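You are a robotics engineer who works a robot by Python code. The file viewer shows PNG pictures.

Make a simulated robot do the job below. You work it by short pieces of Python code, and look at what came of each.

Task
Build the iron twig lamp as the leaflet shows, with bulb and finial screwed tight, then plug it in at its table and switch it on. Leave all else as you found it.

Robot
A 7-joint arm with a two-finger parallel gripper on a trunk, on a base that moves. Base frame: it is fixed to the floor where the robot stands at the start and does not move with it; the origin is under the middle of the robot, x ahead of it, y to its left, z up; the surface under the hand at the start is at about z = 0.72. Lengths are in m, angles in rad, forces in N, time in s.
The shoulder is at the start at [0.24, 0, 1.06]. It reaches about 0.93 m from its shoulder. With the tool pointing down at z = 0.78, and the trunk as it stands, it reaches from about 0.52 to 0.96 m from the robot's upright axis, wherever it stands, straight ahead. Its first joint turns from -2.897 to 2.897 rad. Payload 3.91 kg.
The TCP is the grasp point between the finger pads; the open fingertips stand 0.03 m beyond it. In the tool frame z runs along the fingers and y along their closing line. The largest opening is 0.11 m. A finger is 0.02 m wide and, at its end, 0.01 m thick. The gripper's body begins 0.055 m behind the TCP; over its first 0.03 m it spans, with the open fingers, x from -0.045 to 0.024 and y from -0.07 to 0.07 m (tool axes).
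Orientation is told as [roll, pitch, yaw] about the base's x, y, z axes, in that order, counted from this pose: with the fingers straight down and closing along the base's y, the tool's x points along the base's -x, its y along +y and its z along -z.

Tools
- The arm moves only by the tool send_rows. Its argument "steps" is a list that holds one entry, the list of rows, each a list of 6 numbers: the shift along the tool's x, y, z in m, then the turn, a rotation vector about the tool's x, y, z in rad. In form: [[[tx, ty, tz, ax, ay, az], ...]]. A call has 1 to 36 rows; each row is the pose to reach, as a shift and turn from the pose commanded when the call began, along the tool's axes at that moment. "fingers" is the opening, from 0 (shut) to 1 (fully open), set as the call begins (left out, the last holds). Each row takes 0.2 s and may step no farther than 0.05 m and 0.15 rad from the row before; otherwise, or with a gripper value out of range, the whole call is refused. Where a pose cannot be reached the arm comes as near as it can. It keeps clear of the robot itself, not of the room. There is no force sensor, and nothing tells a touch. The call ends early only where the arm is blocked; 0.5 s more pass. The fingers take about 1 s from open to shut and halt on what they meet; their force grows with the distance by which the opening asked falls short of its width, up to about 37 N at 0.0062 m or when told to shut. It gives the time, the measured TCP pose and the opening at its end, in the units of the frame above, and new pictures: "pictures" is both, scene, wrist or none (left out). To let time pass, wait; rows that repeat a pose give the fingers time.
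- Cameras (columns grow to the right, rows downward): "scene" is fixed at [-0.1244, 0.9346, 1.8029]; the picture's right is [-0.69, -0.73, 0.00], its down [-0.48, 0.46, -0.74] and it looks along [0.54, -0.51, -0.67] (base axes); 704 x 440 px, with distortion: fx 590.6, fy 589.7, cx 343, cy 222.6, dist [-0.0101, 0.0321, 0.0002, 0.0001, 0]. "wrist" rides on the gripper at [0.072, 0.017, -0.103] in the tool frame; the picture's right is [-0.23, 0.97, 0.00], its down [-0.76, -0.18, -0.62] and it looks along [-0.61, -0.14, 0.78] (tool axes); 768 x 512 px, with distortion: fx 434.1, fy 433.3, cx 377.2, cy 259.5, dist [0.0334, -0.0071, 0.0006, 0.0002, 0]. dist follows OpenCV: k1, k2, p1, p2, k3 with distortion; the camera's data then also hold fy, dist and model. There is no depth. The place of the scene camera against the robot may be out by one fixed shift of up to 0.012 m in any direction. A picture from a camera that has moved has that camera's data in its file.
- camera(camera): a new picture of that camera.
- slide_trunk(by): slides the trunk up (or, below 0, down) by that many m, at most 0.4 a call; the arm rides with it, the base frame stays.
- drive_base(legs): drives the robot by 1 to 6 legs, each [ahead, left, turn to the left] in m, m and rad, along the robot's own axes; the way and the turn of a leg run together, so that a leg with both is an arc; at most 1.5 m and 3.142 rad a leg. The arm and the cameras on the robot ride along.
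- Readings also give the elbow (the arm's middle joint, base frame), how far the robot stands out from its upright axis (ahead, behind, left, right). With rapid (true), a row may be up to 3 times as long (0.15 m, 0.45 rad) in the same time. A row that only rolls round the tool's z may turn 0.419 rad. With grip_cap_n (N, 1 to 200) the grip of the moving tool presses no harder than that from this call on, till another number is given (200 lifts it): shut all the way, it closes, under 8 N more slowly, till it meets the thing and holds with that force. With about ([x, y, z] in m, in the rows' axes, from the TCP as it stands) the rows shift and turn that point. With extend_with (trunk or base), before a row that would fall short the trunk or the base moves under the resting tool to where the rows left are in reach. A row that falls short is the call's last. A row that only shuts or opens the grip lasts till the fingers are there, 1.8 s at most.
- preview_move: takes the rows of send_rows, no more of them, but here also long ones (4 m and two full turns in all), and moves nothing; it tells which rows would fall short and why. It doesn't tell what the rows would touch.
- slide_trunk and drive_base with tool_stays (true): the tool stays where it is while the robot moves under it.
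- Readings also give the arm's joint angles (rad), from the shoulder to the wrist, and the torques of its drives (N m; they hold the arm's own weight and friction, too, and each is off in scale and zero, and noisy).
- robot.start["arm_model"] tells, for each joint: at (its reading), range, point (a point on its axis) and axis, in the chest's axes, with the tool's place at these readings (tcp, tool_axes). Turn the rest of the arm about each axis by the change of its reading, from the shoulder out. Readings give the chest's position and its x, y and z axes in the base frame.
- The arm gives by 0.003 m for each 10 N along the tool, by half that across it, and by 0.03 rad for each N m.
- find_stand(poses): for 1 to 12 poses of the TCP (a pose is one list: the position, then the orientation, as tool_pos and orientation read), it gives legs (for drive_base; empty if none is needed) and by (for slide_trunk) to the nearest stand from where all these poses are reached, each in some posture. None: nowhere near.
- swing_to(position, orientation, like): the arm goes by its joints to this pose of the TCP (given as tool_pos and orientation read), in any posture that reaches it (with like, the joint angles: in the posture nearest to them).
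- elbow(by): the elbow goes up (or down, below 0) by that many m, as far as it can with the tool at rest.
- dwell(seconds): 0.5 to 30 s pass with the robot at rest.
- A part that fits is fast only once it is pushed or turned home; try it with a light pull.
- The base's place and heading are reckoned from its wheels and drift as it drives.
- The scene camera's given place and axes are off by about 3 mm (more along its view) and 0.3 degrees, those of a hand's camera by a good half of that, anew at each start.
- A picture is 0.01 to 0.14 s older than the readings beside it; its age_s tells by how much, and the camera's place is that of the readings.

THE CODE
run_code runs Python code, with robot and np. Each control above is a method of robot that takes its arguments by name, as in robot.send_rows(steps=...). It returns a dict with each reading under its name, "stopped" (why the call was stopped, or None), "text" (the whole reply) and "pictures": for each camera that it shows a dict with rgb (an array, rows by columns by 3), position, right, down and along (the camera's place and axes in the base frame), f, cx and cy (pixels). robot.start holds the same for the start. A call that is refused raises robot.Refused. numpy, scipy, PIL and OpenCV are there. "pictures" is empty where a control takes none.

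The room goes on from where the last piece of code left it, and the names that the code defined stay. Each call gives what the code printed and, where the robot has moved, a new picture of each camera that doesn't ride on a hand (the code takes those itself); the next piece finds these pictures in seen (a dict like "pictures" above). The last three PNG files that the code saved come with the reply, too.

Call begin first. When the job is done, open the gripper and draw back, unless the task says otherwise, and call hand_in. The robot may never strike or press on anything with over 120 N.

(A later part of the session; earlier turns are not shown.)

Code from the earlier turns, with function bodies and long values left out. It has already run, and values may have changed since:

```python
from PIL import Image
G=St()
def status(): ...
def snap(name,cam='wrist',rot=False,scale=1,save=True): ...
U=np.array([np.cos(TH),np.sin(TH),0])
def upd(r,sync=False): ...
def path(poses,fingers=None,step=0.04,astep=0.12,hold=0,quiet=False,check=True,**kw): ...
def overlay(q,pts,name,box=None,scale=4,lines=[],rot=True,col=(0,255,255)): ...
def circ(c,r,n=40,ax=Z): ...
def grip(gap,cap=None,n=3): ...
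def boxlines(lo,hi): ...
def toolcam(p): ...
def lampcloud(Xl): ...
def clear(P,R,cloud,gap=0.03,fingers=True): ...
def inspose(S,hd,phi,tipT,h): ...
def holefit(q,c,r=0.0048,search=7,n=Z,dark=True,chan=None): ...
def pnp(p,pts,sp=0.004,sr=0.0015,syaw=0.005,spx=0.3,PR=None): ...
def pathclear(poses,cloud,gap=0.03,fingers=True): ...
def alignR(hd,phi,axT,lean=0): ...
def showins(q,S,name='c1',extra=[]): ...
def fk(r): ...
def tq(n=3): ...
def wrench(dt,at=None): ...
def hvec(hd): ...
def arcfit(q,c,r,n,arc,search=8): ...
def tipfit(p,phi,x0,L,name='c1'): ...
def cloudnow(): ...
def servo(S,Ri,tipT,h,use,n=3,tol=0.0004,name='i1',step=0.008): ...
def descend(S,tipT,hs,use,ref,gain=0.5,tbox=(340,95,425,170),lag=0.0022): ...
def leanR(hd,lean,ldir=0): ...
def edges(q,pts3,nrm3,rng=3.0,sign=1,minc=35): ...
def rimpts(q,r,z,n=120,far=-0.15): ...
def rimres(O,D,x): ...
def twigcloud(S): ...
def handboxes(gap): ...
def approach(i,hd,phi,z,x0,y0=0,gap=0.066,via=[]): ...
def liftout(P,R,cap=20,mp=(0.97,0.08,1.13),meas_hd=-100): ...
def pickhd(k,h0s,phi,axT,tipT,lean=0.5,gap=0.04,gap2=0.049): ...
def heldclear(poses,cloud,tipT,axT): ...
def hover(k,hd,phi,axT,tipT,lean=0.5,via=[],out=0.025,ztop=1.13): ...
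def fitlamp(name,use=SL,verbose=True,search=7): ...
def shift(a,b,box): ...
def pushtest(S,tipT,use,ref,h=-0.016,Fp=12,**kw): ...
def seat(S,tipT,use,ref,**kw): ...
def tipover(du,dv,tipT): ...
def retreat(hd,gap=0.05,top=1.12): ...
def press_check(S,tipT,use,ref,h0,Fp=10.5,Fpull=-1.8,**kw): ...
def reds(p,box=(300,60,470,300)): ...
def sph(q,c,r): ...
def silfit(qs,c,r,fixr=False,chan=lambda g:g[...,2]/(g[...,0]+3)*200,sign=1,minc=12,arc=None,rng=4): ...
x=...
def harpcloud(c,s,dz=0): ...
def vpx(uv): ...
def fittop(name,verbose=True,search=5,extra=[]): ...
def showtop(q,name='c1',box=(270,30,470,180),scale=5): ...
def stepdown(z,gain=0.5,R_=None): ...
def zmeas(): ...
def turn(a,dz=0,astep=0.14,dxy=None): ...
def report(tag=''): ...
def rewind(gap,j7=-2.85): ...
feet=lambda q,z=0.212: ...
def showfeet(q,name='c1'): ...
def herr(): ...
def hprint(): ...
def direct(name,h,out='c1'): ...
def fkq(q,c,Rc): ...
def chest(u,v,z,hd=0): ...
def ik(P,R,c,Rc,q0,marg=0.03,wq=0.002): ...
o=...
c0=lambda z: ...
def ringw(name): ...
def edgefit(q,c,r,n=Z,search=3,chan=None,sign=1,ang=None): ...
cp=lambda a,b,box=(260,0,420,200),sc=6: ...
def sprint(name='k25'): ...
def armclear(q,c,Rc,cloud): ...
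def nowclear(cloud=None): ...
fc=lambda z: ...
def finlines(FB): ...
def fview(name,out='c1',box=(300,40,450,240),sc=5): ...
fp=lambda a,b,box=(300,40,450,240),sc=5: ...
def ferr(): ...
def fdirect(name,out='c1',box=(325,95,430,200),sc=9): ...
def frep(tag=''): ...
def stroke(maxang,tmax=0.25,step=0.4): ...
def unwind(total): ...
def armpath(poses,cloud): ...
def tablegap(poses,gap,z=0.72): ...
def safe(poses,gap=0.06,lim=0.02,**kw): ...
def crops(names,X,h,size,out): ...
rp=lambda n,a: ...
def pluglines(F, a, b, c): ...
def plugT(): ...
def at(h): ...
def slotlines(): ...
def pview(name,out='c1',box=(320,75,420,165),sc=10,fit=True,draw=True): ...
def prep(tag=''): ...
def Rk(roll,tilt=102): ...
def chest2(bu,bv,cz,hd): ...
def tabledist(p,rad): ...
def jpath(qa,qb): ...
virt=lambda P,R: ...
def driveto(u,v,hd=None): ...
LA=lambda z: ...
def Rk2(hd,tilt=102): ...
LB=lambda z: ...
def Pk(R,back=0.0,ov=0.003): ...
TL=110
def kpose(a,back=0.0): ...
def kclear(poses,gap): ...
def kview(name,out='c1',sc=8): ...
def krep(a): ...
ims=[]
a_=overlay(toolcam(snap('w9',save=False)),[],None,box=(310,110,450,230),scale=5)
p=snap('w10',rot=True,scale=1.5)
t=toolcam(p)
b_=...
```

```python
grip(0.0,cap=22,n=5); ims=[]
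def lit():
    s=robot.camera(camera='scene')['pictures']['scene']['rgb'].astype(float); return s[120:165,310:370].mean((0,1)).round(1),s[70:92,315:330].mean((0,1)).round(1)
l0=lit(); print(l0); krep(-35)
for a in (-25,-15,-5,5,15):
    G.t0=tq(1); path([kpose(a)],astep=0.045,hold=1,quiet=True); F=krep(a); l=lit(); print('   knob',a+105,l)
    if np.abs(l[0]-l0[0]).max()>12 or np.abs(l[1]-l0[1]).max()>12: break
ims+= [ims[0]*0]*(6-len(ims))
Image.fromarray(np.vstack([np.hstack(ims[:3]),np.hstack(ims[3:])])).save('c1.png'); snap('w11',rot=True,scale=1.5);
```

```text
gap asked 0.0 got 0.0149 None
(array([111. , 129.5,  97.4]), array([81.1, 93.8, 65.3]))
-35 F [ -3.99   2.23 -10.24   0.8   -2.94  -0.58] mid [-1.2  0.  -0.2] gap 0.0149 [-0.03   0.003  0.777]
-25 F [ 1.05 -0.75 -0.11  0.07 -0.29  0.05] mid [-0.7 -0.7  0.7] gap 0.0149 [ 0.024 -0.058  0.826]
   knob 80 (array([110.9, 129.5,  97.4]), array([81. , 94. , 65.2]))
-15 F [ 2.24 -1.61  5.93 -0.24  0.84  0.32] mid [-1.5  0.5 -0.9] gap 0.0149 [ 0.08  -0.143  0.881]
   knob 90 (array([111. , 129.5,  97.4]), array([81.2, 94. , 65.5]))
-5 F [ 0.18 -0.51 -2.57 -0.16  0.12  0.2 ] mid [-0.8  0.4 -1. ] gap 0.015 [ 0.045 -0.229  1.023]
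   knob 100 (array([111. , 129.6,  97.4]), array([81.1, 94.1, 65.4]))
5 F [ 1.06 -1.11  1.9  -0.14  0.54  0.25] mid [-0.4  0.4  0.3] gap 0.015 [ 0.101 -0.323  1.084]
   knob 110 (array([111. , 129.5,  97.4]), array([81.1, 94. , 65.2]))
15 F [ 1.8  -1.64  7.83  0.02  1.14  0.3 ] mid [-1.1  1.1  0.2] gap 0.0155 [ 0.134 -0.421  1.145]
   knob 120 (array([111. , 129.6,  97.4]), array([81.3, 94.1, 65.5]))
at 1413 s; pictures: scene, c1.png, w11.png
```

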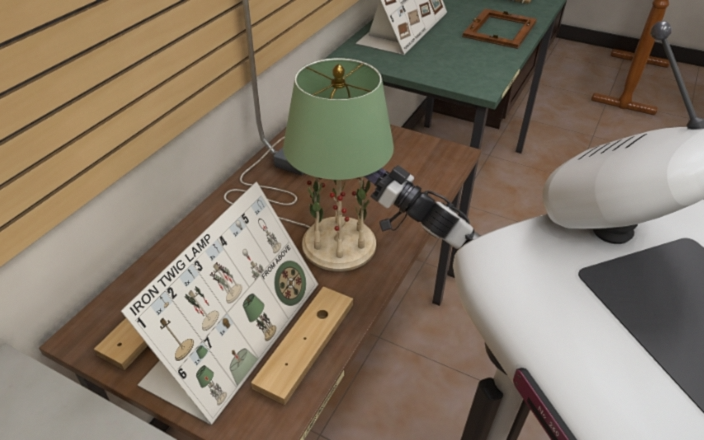

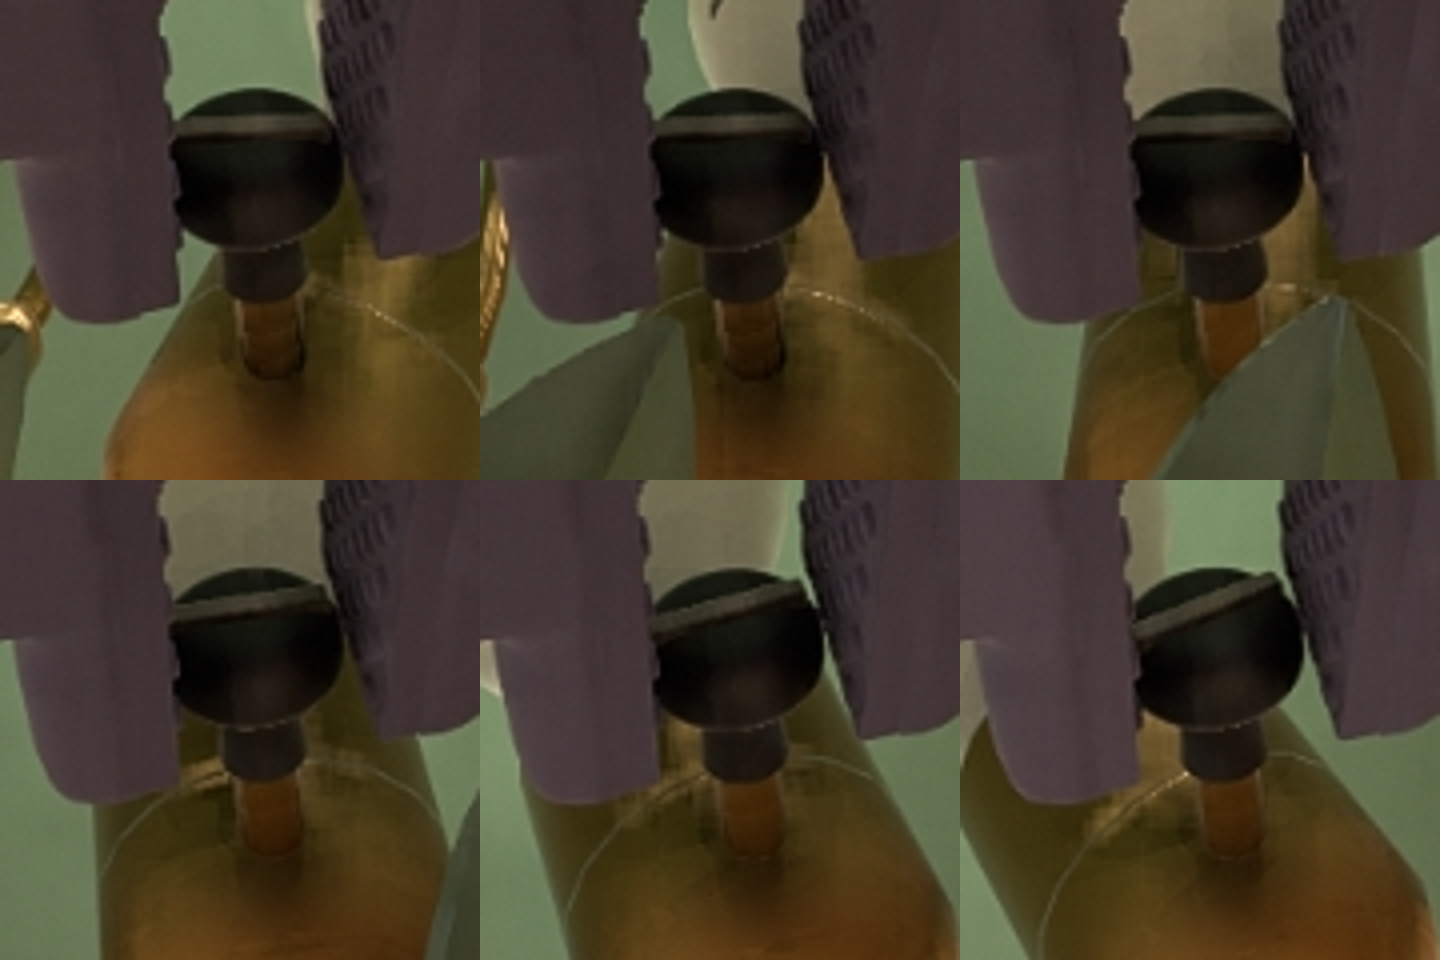

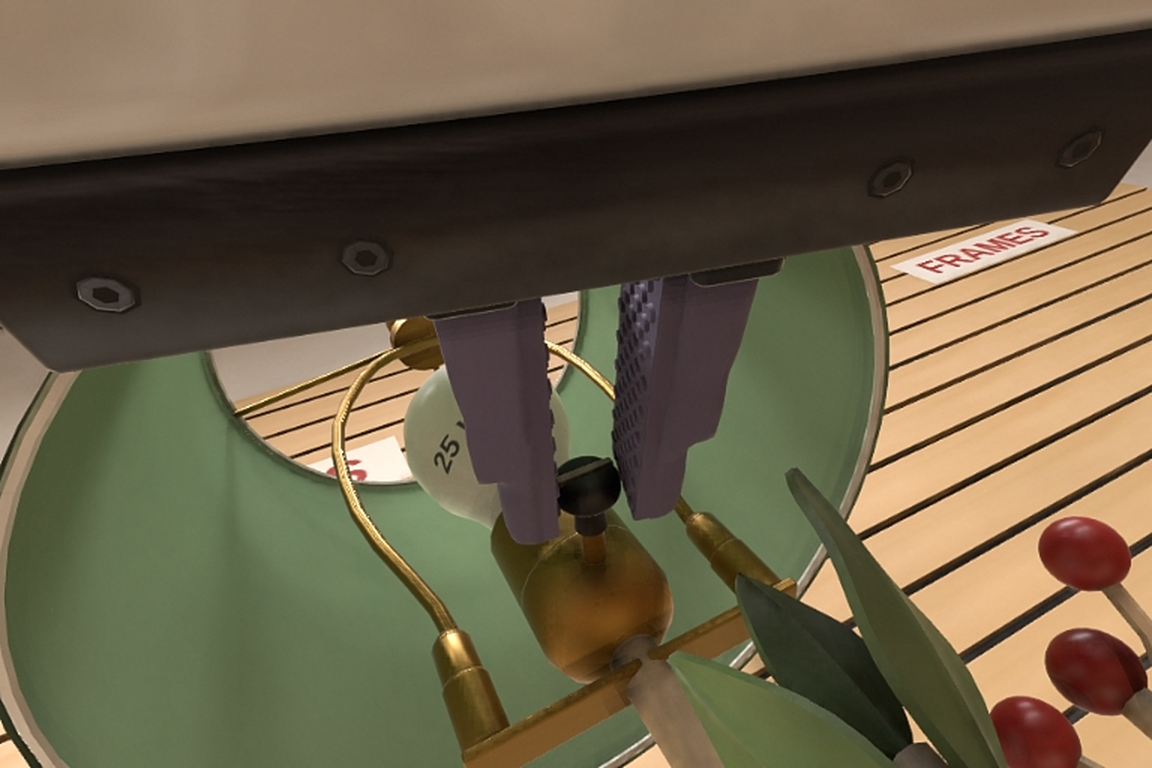

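```python
grip(0.028,n=4)
path([kpose(0),kpose(0,0.03)],step=0.008,astep=0.08,quiet=True)
path([(Pk(Rk(0,102),0.075),Rk(0,102))],step=0.012,astep=0.06,hold=2); upd(robot.dwell(seconds=2)); print(lit())
grip(0.07); snap('w12',rot=True,scale=2); s=snap('s31','scene',scale=2)
```

```text
gap asked 0.028 got 0.0285 None
t=1417.8 pos [0.5617 0.1305 1.0029] ori [-3.123 -1.359 -2.828] gap 0.0285 err mm [-3.9  0.2 -1.2] aerr [-0.003 -0.003  0.003] stop None
(array([111. , 129.6,  97.5]), array([81.3, 94.1, 65.5]))
gap asked 0.07 got 0.0699 None
at 1421 s; pictures: scene, w12.png, s31.png
```

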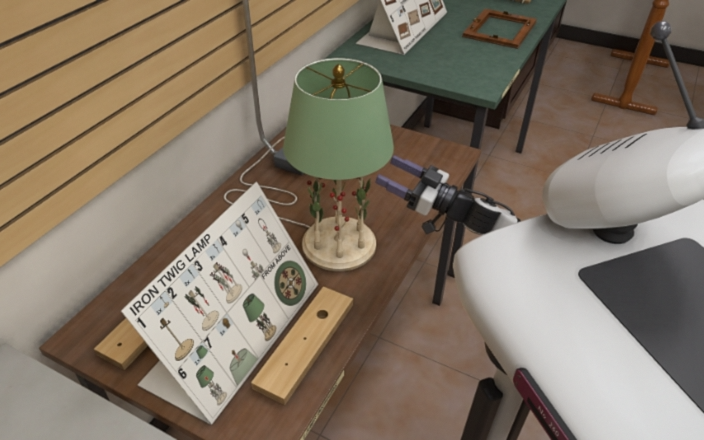

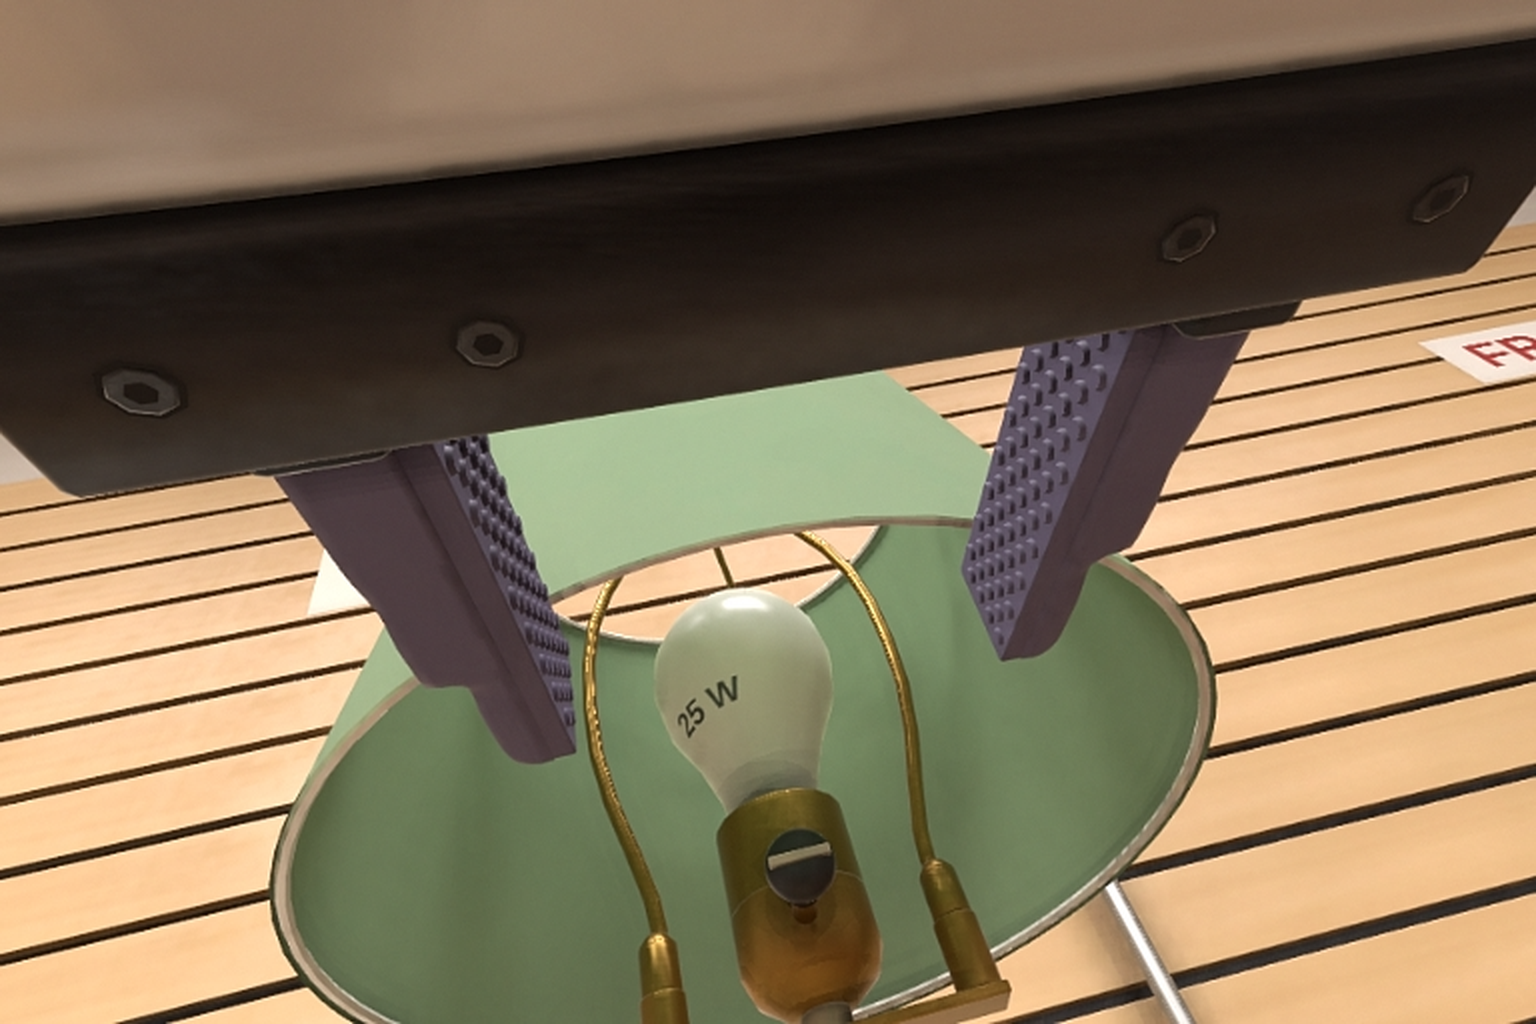

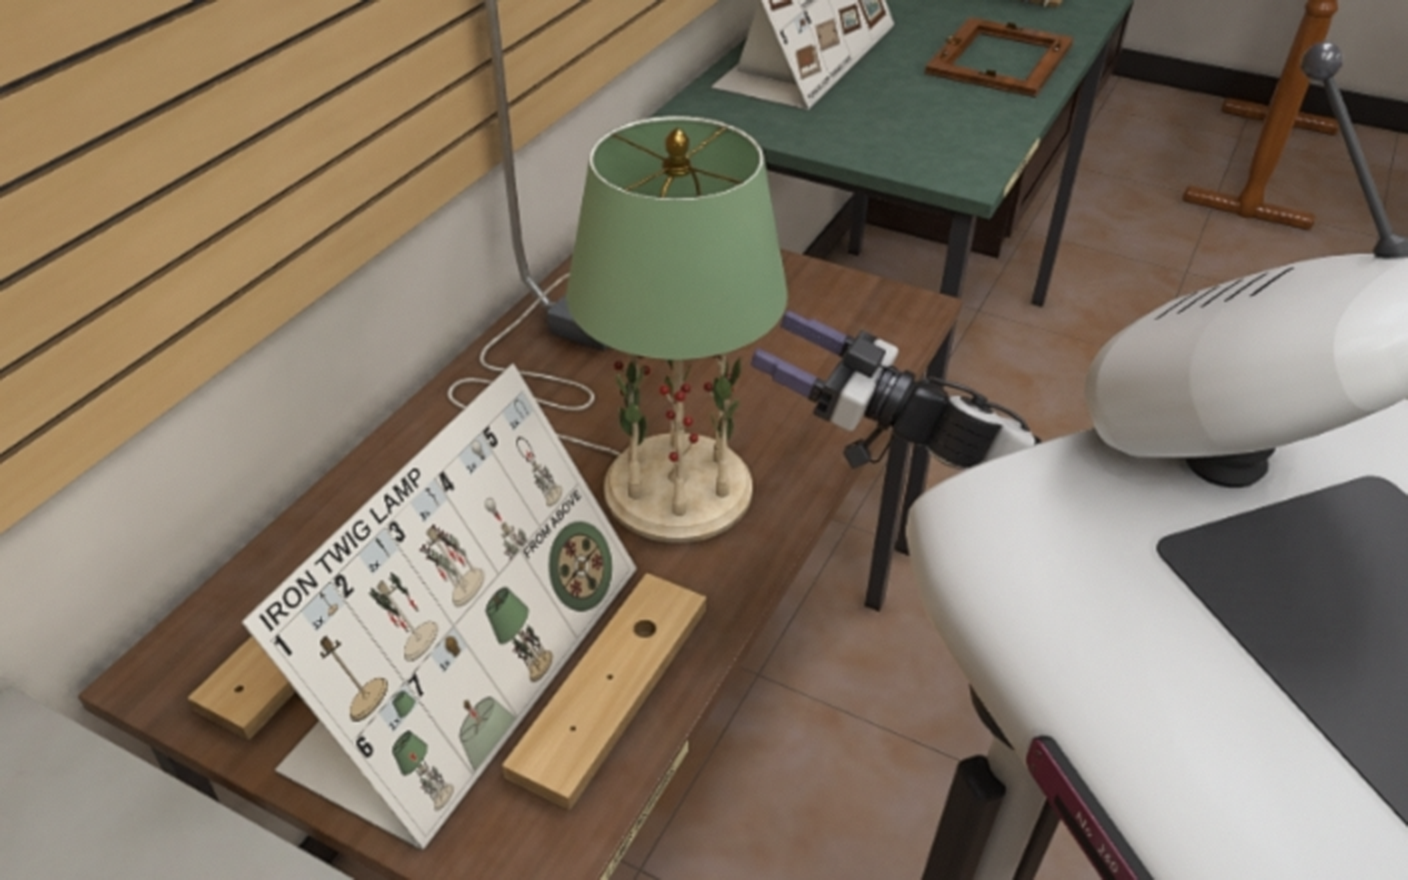

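```python
def full(n): return np.array(Image.fromarray(G.pics[n]['rgb']).rotate(180))[150:]
Image.fromarray(np.vstack([np.hstack([full('p3'),full('p5')]),np.hstack([full('p2'),full('k2')]),np.hstack([full('p6'),full('w0')])])).save('c1.png')
print(list(G.pics)[:80]); print(robot.start['text'][:3000])
```

```text
['w1', 'w2', 'w3', 'w4', 'w5', 'w6', 'a0', 'a1', 'a2', 'a3', 'a4', 'a5', 'a6', 'a7', 'a8', 'b0', 'b1', 'b2', 'b3', 'b4', 'b5', 'g0', 'g1', 'g2', 'g2_0', 'g2_1', 'g2_2', 'g3_0', 'g3_1', 'g3_2', 'g3_3', 'g4_0', 'g4_1', 'g4_2', 'g4_3', 'g5_0', 'g5_1', 'g5_2', 'g5_3', 'h0', 'hs0', 'hs1', 'hs2', 'h1', 'i0', 'i1', 'i2', 'r0', 'r1', 'g6', 'g7', 'tip', 'r2', 'g8', 'v', 'ring', 'p0', 'p1', 'p2', 'bl0', 'bl1', 'bl2', 'bl3', 'bl4', 'bs0', 'bs1', 'bs2', 'bs3', 'bs4', 'bs5', 'v0', 'bs6', 'bs7', 'hp0', 'hp1', 'hp2', 'hg0', 'hg1', 'hg2', 'hg3']
time: 0.0
tool_pos: [0.5226, 0.0356, 1.1654]
orientation: [-0.001, 0.001, 0.0]
finger_gap: 0.11
joint angles: [1.07, 1.943, -0.808, 2.094, -0.815, 1.955, -1.812]
joint torques: [0.34, 13.23, 7.47, -6.02, 0.08, 0.01, 0.01]
elbow: [0.4194, -0.2702, 1.2106]
trunk travel left (down, up): [-0.575, 0.107]
robot x, y, heading: [0.0043, 0.0001, -0.003]
stands out: [0.567, 0.34, 0.34, 0.341]
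chest position: [0.1398, 0.0007, 1.0596]
chest axes: [[1.0, 0.0, 0.0], [0.0, 1.0, 0.0], [0.0, 0.0, 1.0]]
at 1421 s; pictures: c1.png
```

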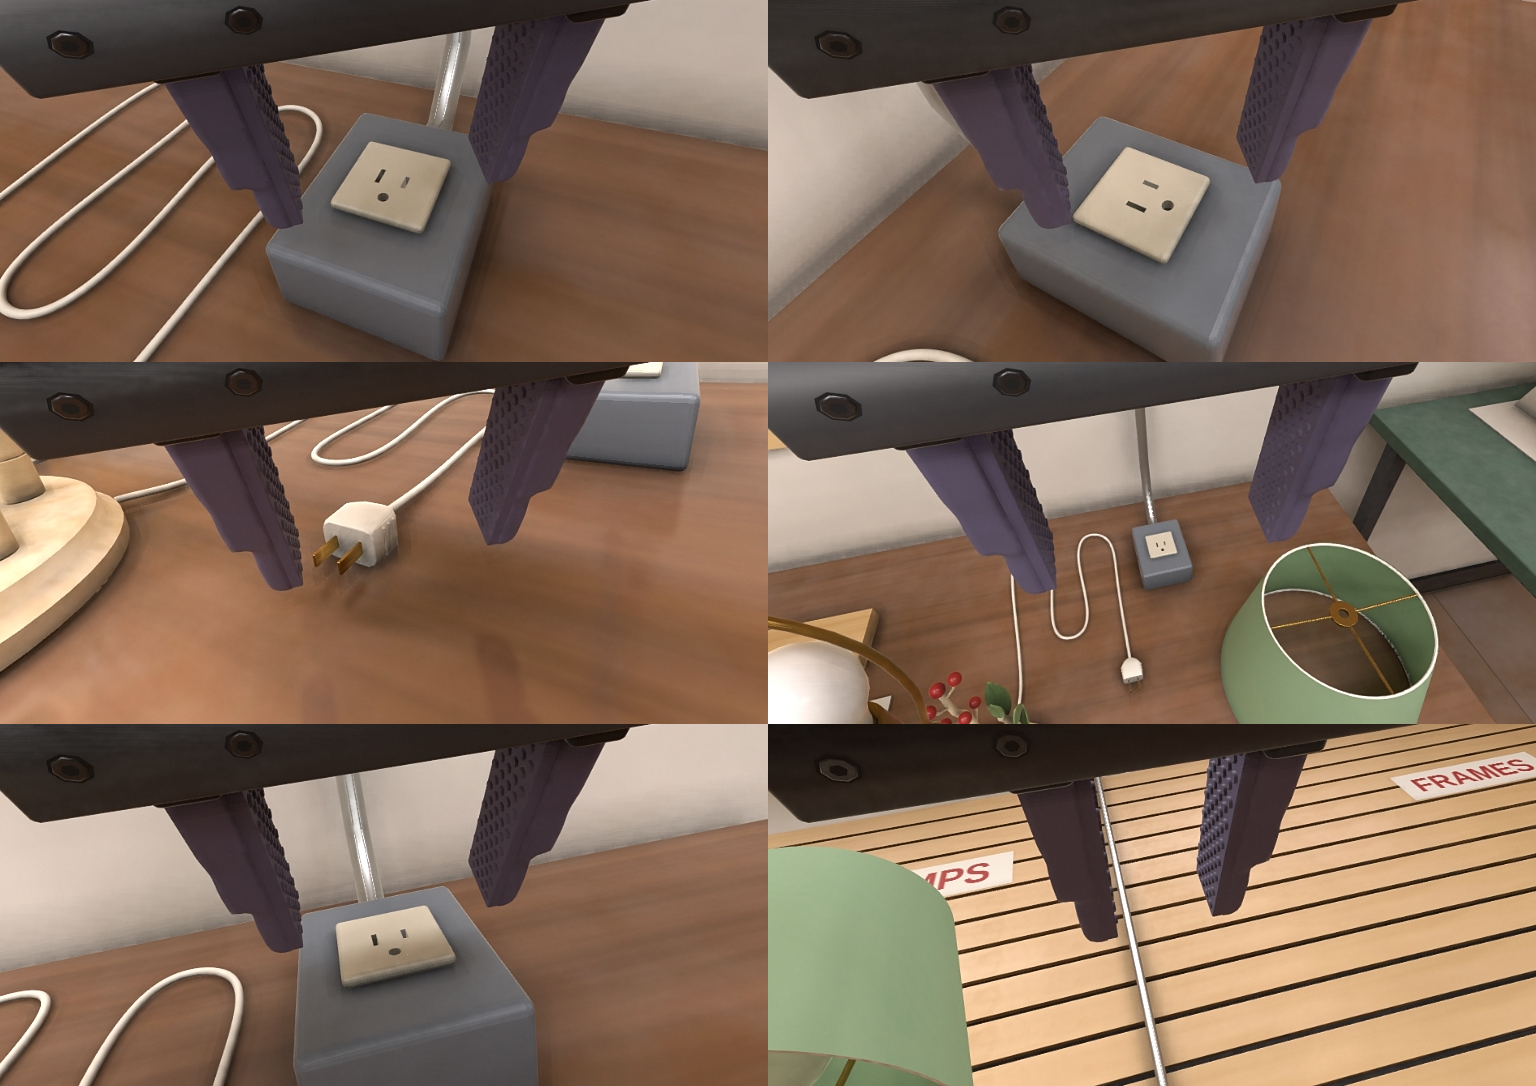

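```python
grip(0.028)
path([kpose(0,0.03),kpose(15,0.012),kpose(15)],step=0.008,astep=0.06,hold=2); G.t0=tq(2)
ims=[]; grip(0.0,cap=200,n=5); krep(15)
for a in (20,28):
    path([kpose(a)],astep=0.045,hold=1,quiet=True); t=tq(2); print('dt',(t-G.t0).round(2)); F=krep(a); print(lit())
grip(0.028,n=4); path([kpose(35)],astep=0.06,hold=1,quiet=True); grip(0.0,cap=22,n=5); krep(35)
for a in (0,-35):
    G.t0=tq(1); path([kpose(a)],astep=0.06,hold=1,quiet=True); F=krep(a); print(lit())
Image.fromarray(np.vstack([np.hstack(ims[:3]),np.hstack(ims[3:])])).save('c1.png')
```

```text
gap asked 0.028 got 0.0278 None
t=1426.8 pos [0.6326 0.1559 1.0006] ori [ 2.477 -1.138 -2.191] gap 0.0278 err mm [-4.7 -0.9 -0.5] aerr [-0.     0.     0.003] stop None
gap asked 0.0 got 0.015 None
15 F [-2.25  4.31 -0.22  0.14  0.06 -0.41] mid [-0.8  1.5  0.3] gap 0.015 [ 0.171 -0.422  1.112]
dt [ 0.55 -0.44  0.4  -1.67 -0.03 -0.24  0.16]
20 F [-2.62  3.24  0.31 -0.1   0.4  -0.14] mid [-1.8  0.6  0.5] gap 0.0151 [ 0.183 -0.475  1.147]
(array([111. , 129.6,  97.5]), array([81.3, 94.1, 65.4]))
dt [ 1.06 -1.1  -0.36 -2.54 -0.06 -0.47  0.18]
28 F [-1.74  3.51  4.95 -0.    1.   -0.11] mid [-1.7  0.6  0.5] gap 0.0151 [ 0.209 -0.564  1.208]
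(array([110.9, 129.5,  97.4]), array([80.9, 93.9, 65.4]))
gap asked 0.028 got 0.0279 None
gap asked 0.0 got 0.0154 None
35 F [ 1.36  2.35  7.91  0.23  1.26 -0.06] mid [-0.8  1.   1.1] gap 0.0154 [ 0.204 -0.634  1.292]
0 F [-1.62 -1.06 -5.7   0.25 -1.82 -0.51] mid [-0.8 -0.1 -0.2] gap 0.0154 [ 0.127 -0.267  0.993]
(array([111. , 129.6,  97.4]), array([81.3, 93.9, 65.5]))
-35 F [-4.15  4.76 -5.47  0.76 -1.97 -1.11] mid [-0.5 -0.4 -0.3] gap 0.0154 [-0.035  0.012  0.773]
(array([110.9, 129.5,  97.4]), array([81.1, 93.9, 65.3]))
at 1446 s; pictures: scene, c1.png
```

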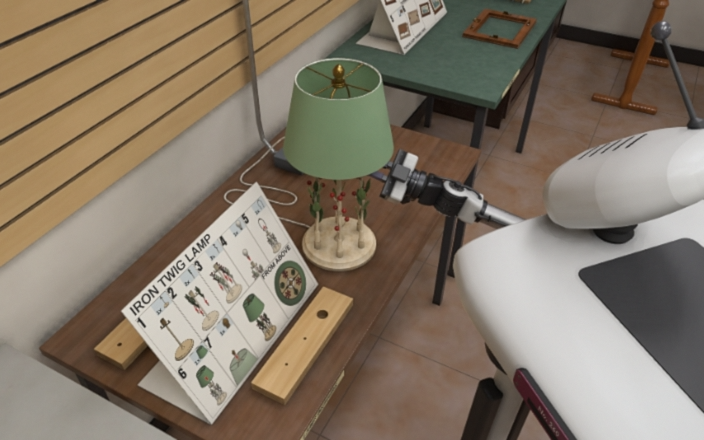

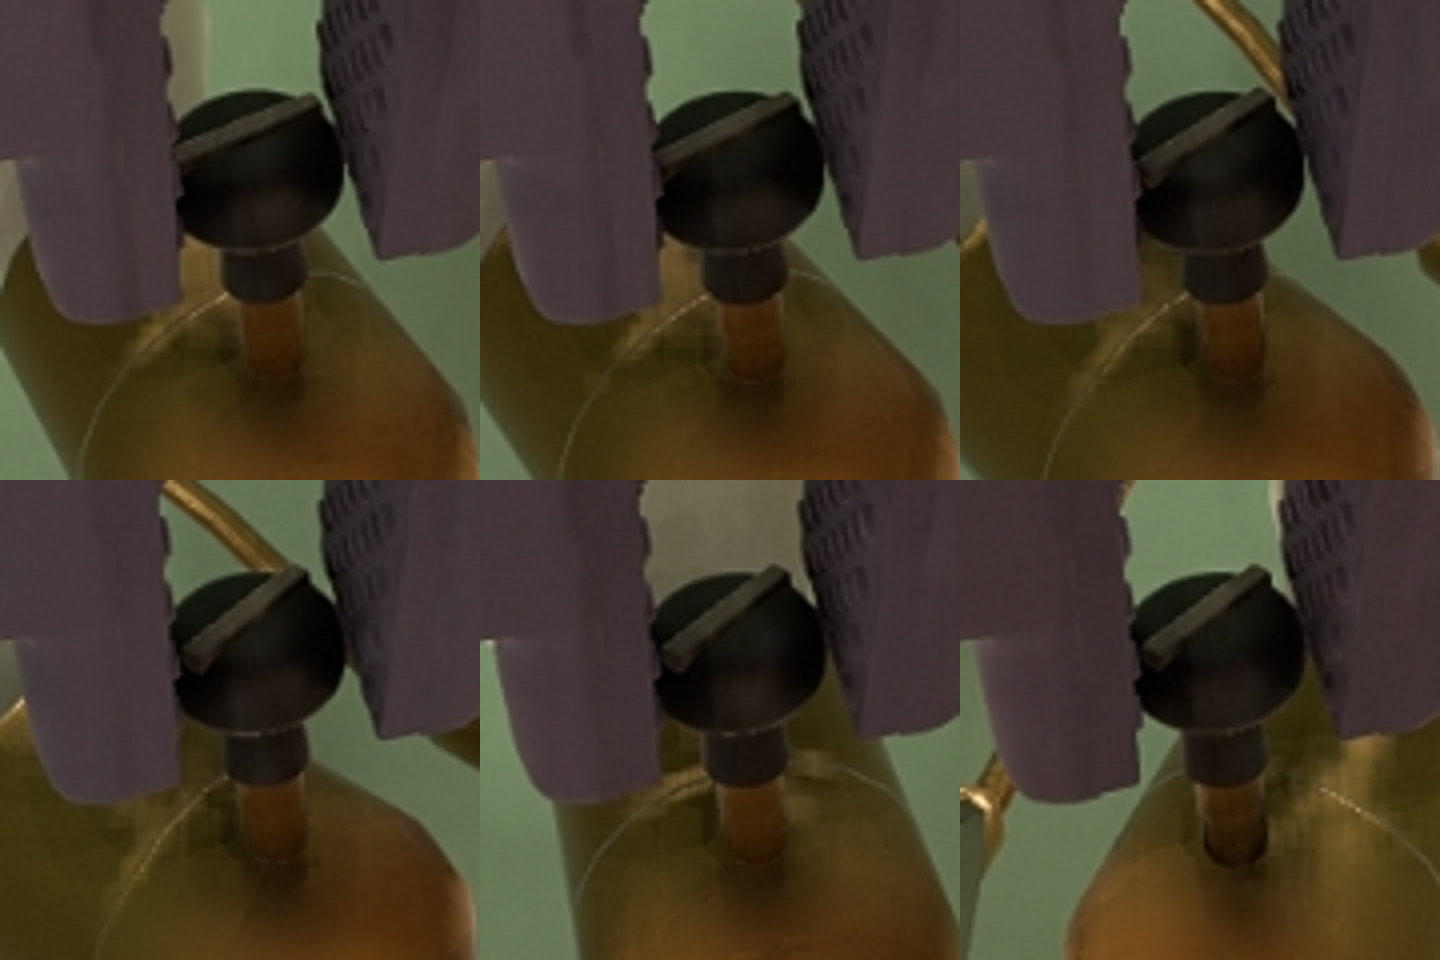

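```python
status()
```

```text
t=1445.9 pos [0.6375 0.1484 1.0021] ori [-2.03  -0.875  2.473] gap 0.0154 err mm [-2.3 -1.1 -0.4] aerr [ 0.    -0.005  0.004] stop None
at 1446 s; pictures: none, as the robot has not moved
```

```python
p=snap('now_w'); s=snap('now_s','scene',scale=2); print(lit()); print(G.koff, TL)
```

```text
(array([110.9, 129.5,  97.4]), array([81.1, 93.9, 65.2]))
[ 0.0005 -0.0003  0.0003] 110
at 1446 s; pictures: now_w.png, now_s.png
```

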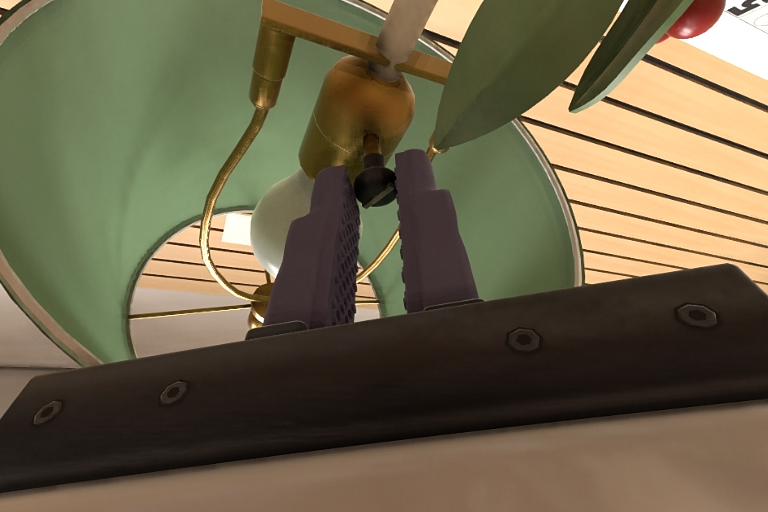

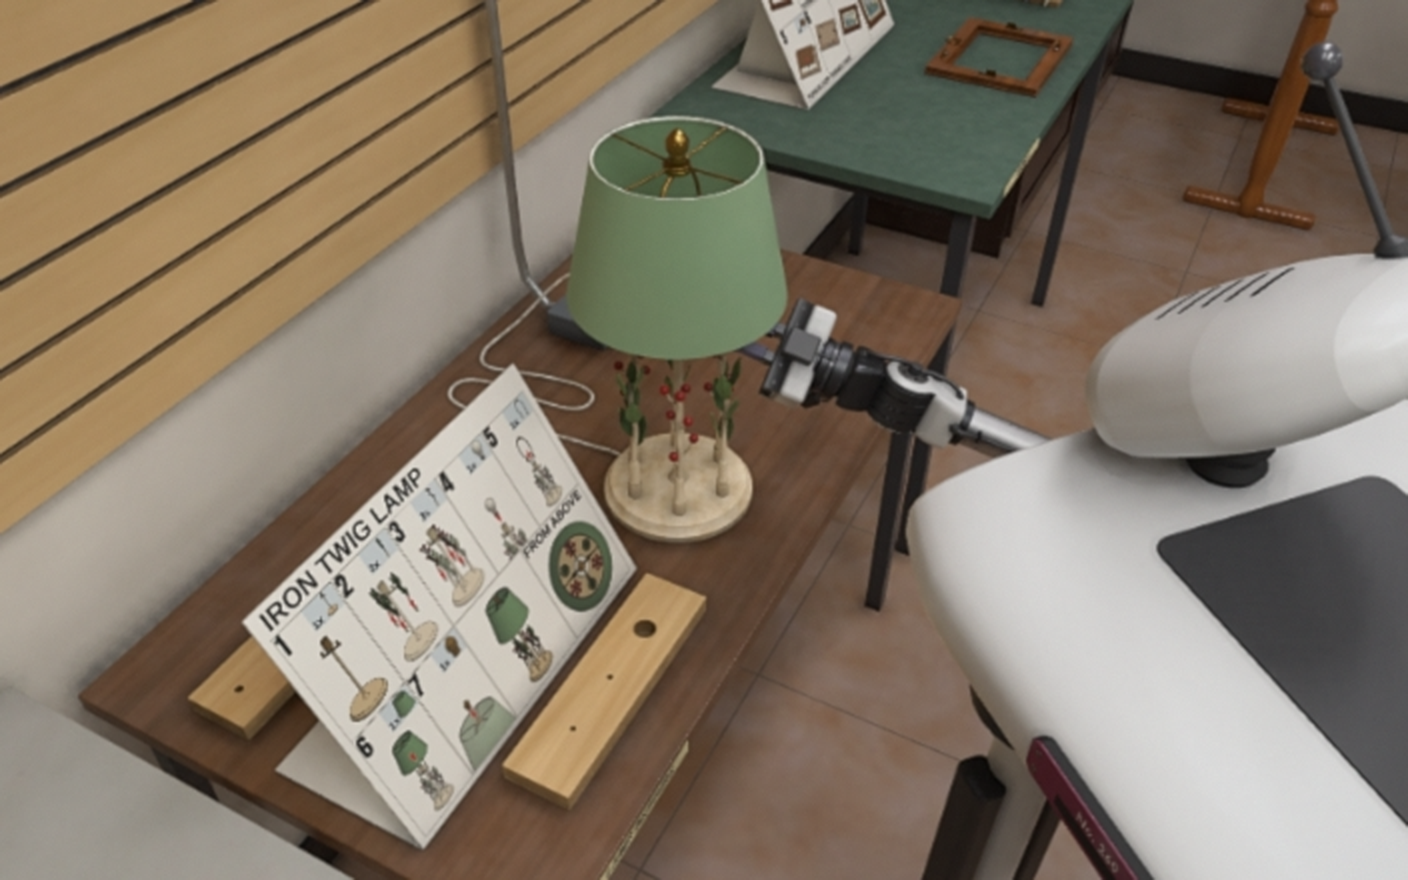

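```python
grip(0.026)
path([kpose(a) for a in (-20,-5,10,25)],hold=1)
kview('kv_a','c1')
G.t0=tq(3)
grip(0.0,cap=22,n=5)
ims=[]
krep(25)
for a in (15,5,-3,-10):
    path([kpose(a)],hold=1,quiet=True); krep(a); print(lit())
w=sum(i.width for i in ims); o=Image.new('RGB',(w,ims[0].height)); x=0
for i in ims: o.paste(i,(x,0)); x+=i.width
o.resize((w*3//4,ims[0].height*3//4)).save('c2.png')
```

```text
gap asked 0.026 got 0.0263 None
t=1450.1 pos [0.6333 0.1581 1.001 ] ori [ 2.205 -1.021 -1.954] gap 0.0263 err mm [-3.5 -0.2 -0.7] aerr [-0.002  0.    -0.   ] stop None
mid-knob by pose [-1.   0.1 -0.1]
gap asked 0.0 got 0.0152 None
25 F [-2.92  4.    3.24  0.15  0.44 -0.37] mid [-0.9  1.2  1. ] gap 0.0152 [ 0.194 -0.527  1.183]
15 F [-2.85  6.65 -4.17  0.18 -0.62 -0.57] mid [-1.2  1.8  0.1] gap 0.0152 [ 0.18  -0.421  1.1  ]
(array([110.9, 129.4,  97.3]), array([80.9, 93.9, 65.5]))
5 F [-2.39  3.35 -5.23  0.18 -1.12 -0.47] mid [-0.8  0.7  0.5] gap 0.0152 [ 0.154 -0.318  1.021]
(array([111.1, 129.7,  97.5]), array([81.3, 94.1, 65.5]))
-3 F [-1.77  4.01 -5.96  0.32 -1.33 -0.67] mid [-0.7  0.4 -0.6] gap 0.0152 [ 0.126 -0.251  0.967]
(array([110.9, 129.5,  97.4]), array([81.1, 93.9, 65.4]))
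-10 F [-3.96  4.47 -9.24  0.61 -2.34 -1.01] mid [-1.2  0.8  0.3] gap 0.0152 [ 0.099 -0.185  0.923]
(array([111.1, 129.7,  97.5]), array([81.1, 94.1, 65.4]))
Traceback (most recent call last):
  File "code211", line 10, in <module>
    w=sum(i.width for i in ims); o=Image.new('RGB',(w,ims[0].height)); x=0
  File "code211", line 10, in <genexpr>
    w=sum(i.width for i in ims); o=Image.new('RGB',(w,ims[0].height)); x=0
          ^^^^^^^
AttributeError: 'numpy.ndarray' object has no attribute 'width'
at 1459 s; pictures: scene, c1.png
```

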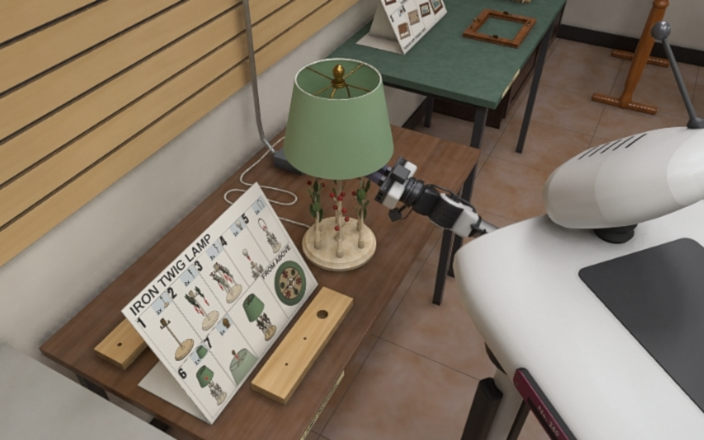

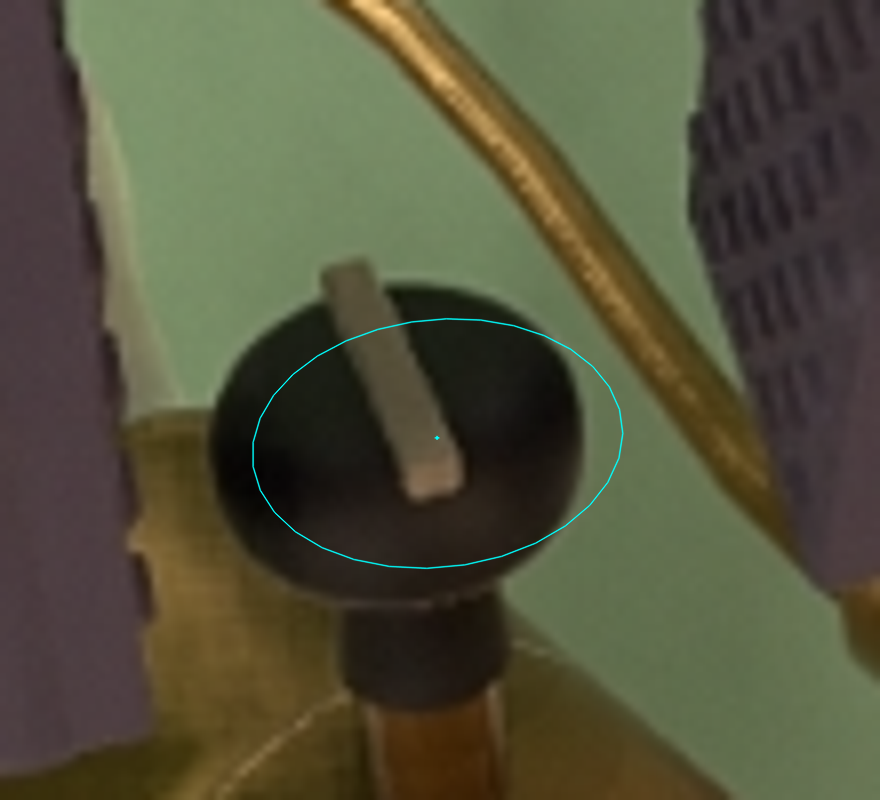

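```python
def strip(ims,name,f=0.6):
    o=Image.fromarray(np.hstack(ims)); o.resize((int(o.width*f),int(o.height*f)),Image.LANCZOS).save(name+'.png')
strip(ims,'c2')
```

```text
at 1459 s; pictures: c2.png
```

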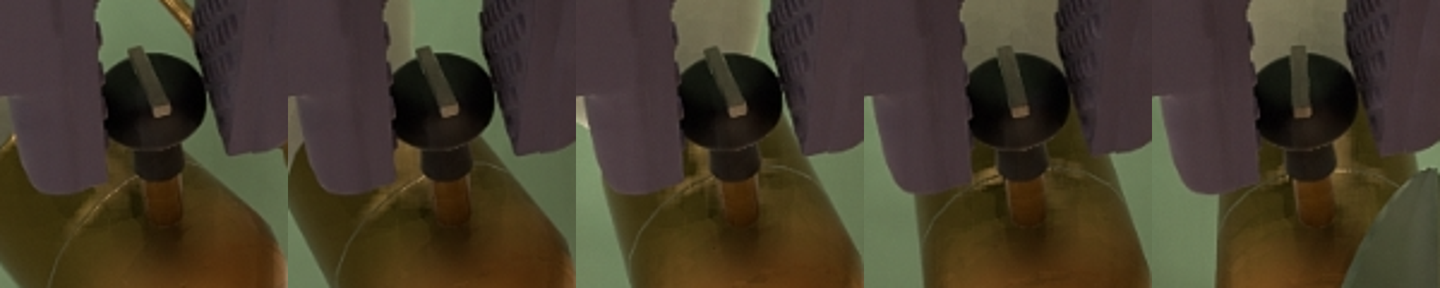

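```python
path([kpose(0)],quiet=True)
grip(0.028)
path([kpose(0),kpose(0,0.03)])
print(list(G.pics.keys()))
import os
print(sorted([f for f in os.listdir('.') if f.endswith('.png')],key=os.path.getmtime))
```

```text
gap asked 0.028 got 0.0283 None
t=1461.6 pos [0.6064 0.1442 1.0002] ori [ 3.139 -1.226 -2.811] gap 0.0283 err mm [-3.3 -0.7 -0.6] aerr [-0.001  0.004 -0.001] stop None
['w1', 'w2', 'w3', 'w4', 'w5', 'w6', 'a0', 'a1', 'a2', 'a3', 'a4', 'a5', 'a6', 'a7', 'a8', 'b0', 'b1', 'b2', 'b3', 'b4', 'b5', 'g0', 'g1', 'g2', 'g2_0', 'g2_1', 'g2_2', 'g3_0', 'g3_1', 'g3_2', 'g3_3', 'g4_0', 'g4_1', 'g4_2', 'g4_3', 'g5_0', 'g5_1', 'g5_2', 'g5_3', 'h0', 'hs0', 'hs1', 'hs2', 'h1', 'i0', 'i1', 'i2', 'r0', 'r1', 'g6', 'g7', 'tip', 'r2', 'g8', 'v', 'ring', 'p0', 'p1', 'p2', 'bl0', 'bl1', 'bl2', 'bl3', 'bl4', 'bs0', 'bs1', 'bs2', 'bs3', 'bs4', 'bs5', 'v0', 'bs6', 'bs7', 'hp0', 'hp1', 'hp2', 'hg0', 'hg1', 'hg2', 'hg3', 'hg4', 'hs', 'h20', 's20', 'h21', 'h22', 'h23', 'h24', 'h25', 'h26', 'h27', 'h28', 'h29', 'h30', 'h31', 'h32', 'k0', 'k1', 'k1b', 'k2', 'k3', 'k4', 'k5', 'k6', 'k7', 'k8', 'k9', 's21', 'k10_15', 'k10_8', 'k11', 'k12', 'k13', 'k14', 'k15', 'k16', 'k17', 'k18', 'k19', 'k20', 's22', 'k21', 'k22', 'k23', 'k24', 'k25', 'k26', 'k27', 'f0', 'f1', 'f2', 'f3', 'f4', 'g3', 'g4', 'g5', 'g9', 'g10', 'g11', 'g12', 'g13', 'g14', 'g15', 'g16', 'g17', 'g18', 'g19', 'g20', 'g21', 'g22', 'g23', 'g24', 'g25', 'g26', 's23', 'g27', 'g28', 's24', 'g29', 'g30', 'g31', 'g32', 'g33', 'g34', 'g35', 'g36', 'g37', 'g38', 's25', 's26', 'p3', 'p4', 'p5', 'p6', 'p7', 'p8', 'p9', 'p10', 'p11', 'p12', 'p13', 'p14', 'p15', 'p16', 'p17', 'p18', 'p19', 'w0', 's30', 'wk-35', 'wk-25', 'wk-15', 'wk-5', 'wk5', 'wk15', 'w7', 'wk25', 'wk35', 'w8', 'w9', 'w10', 'w11', 'w12', 's31', 'wk20', 'wk28', 'wk0', 'now_w',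 'now_s', 'kv_a', 'wk-3', 'wk-10']
['w0.png', 's0.png', 'w1.png', 'w2.png', 'w3.png', 'w4.png', 'w5.png', 'w6.png', 'a0.png', 'a1.png', 'a2.png', 'a3.png', 'a4.png', 'a5.png', 'a6.png', 'a7.png', 'a8.png', 'b0.png', 'b2.png', 'b3.png', 'b4.png', 'b5.png', 'g1.png', 'c3.png', 'p1.png', 'p2.png', 'hp0.png', 'hp1.png', 'hp2.png', 'h20.png', 's20.png', 'h21.png', 'c1b.png', 'h32.png', 'k2.png', 'k4.png', 'k5.png', 'k6.png', 'k7.png', 'k9.png', 'k15.png', 'k19.png', 'k20.png', 's22.png', 'k26.png', 'k27.png', 'f2.png', 'f3.png', 'g0.png', 'g38.png', 'p0.png', 'p11.png', 'p18.png', 'p19.png', 'b1.png', 'w7.png', 'w8.png', 'w10.png', 'w11.png', 'w12.png', 's31.png', 'now_w.png', 'now_s.png', 'c1.png', 'c2.png']
at 1462 s; pictures: scene
```

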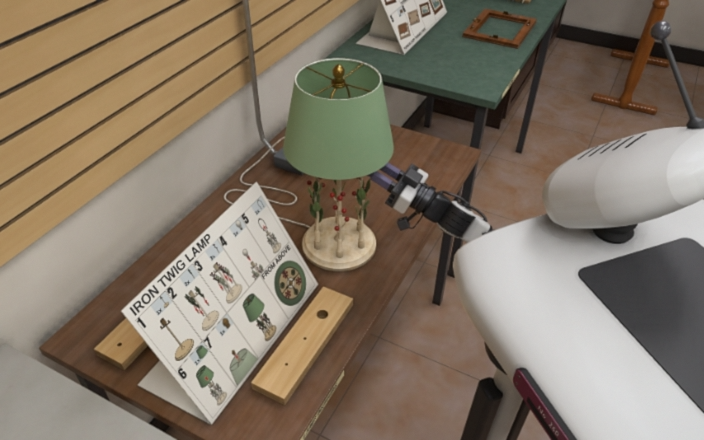

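```python
from PIL import ImageDraw
def sheet(names,out,cols=3,f=0.62):
    w,h=int(768*f),int(512*f); rows=(len(names)+cols-1)//cols
    o=Image.new('RGB',(w*cols,h*rows))
    for i,n in enumerate(names):
        im=Image.fromarray(G.pics[n]['rgb']).resize((w,h),Image.LANCZOS); ImageDraw.Draw(im).text((4,4),n,fill=(255,0,0))
        o.paste(im,((i%cols)*w,(i//cols)*h))
    o.save(out+'.png')
sheet(['bl0','bl1','bl2','bl3','bl4','bs0','bs1','bs2','bs3'],'c1')
sheet(['bs4','bs5','v0','bs6','bs7','hp0','hs','h20','h21'],'c2')
sheet(['h22','h23','h24','h25','h26','h28','h30','h31','h32'],'c3')
```

```text
at 1462 s; pictures: c1.png, c2.png, c3.png
```

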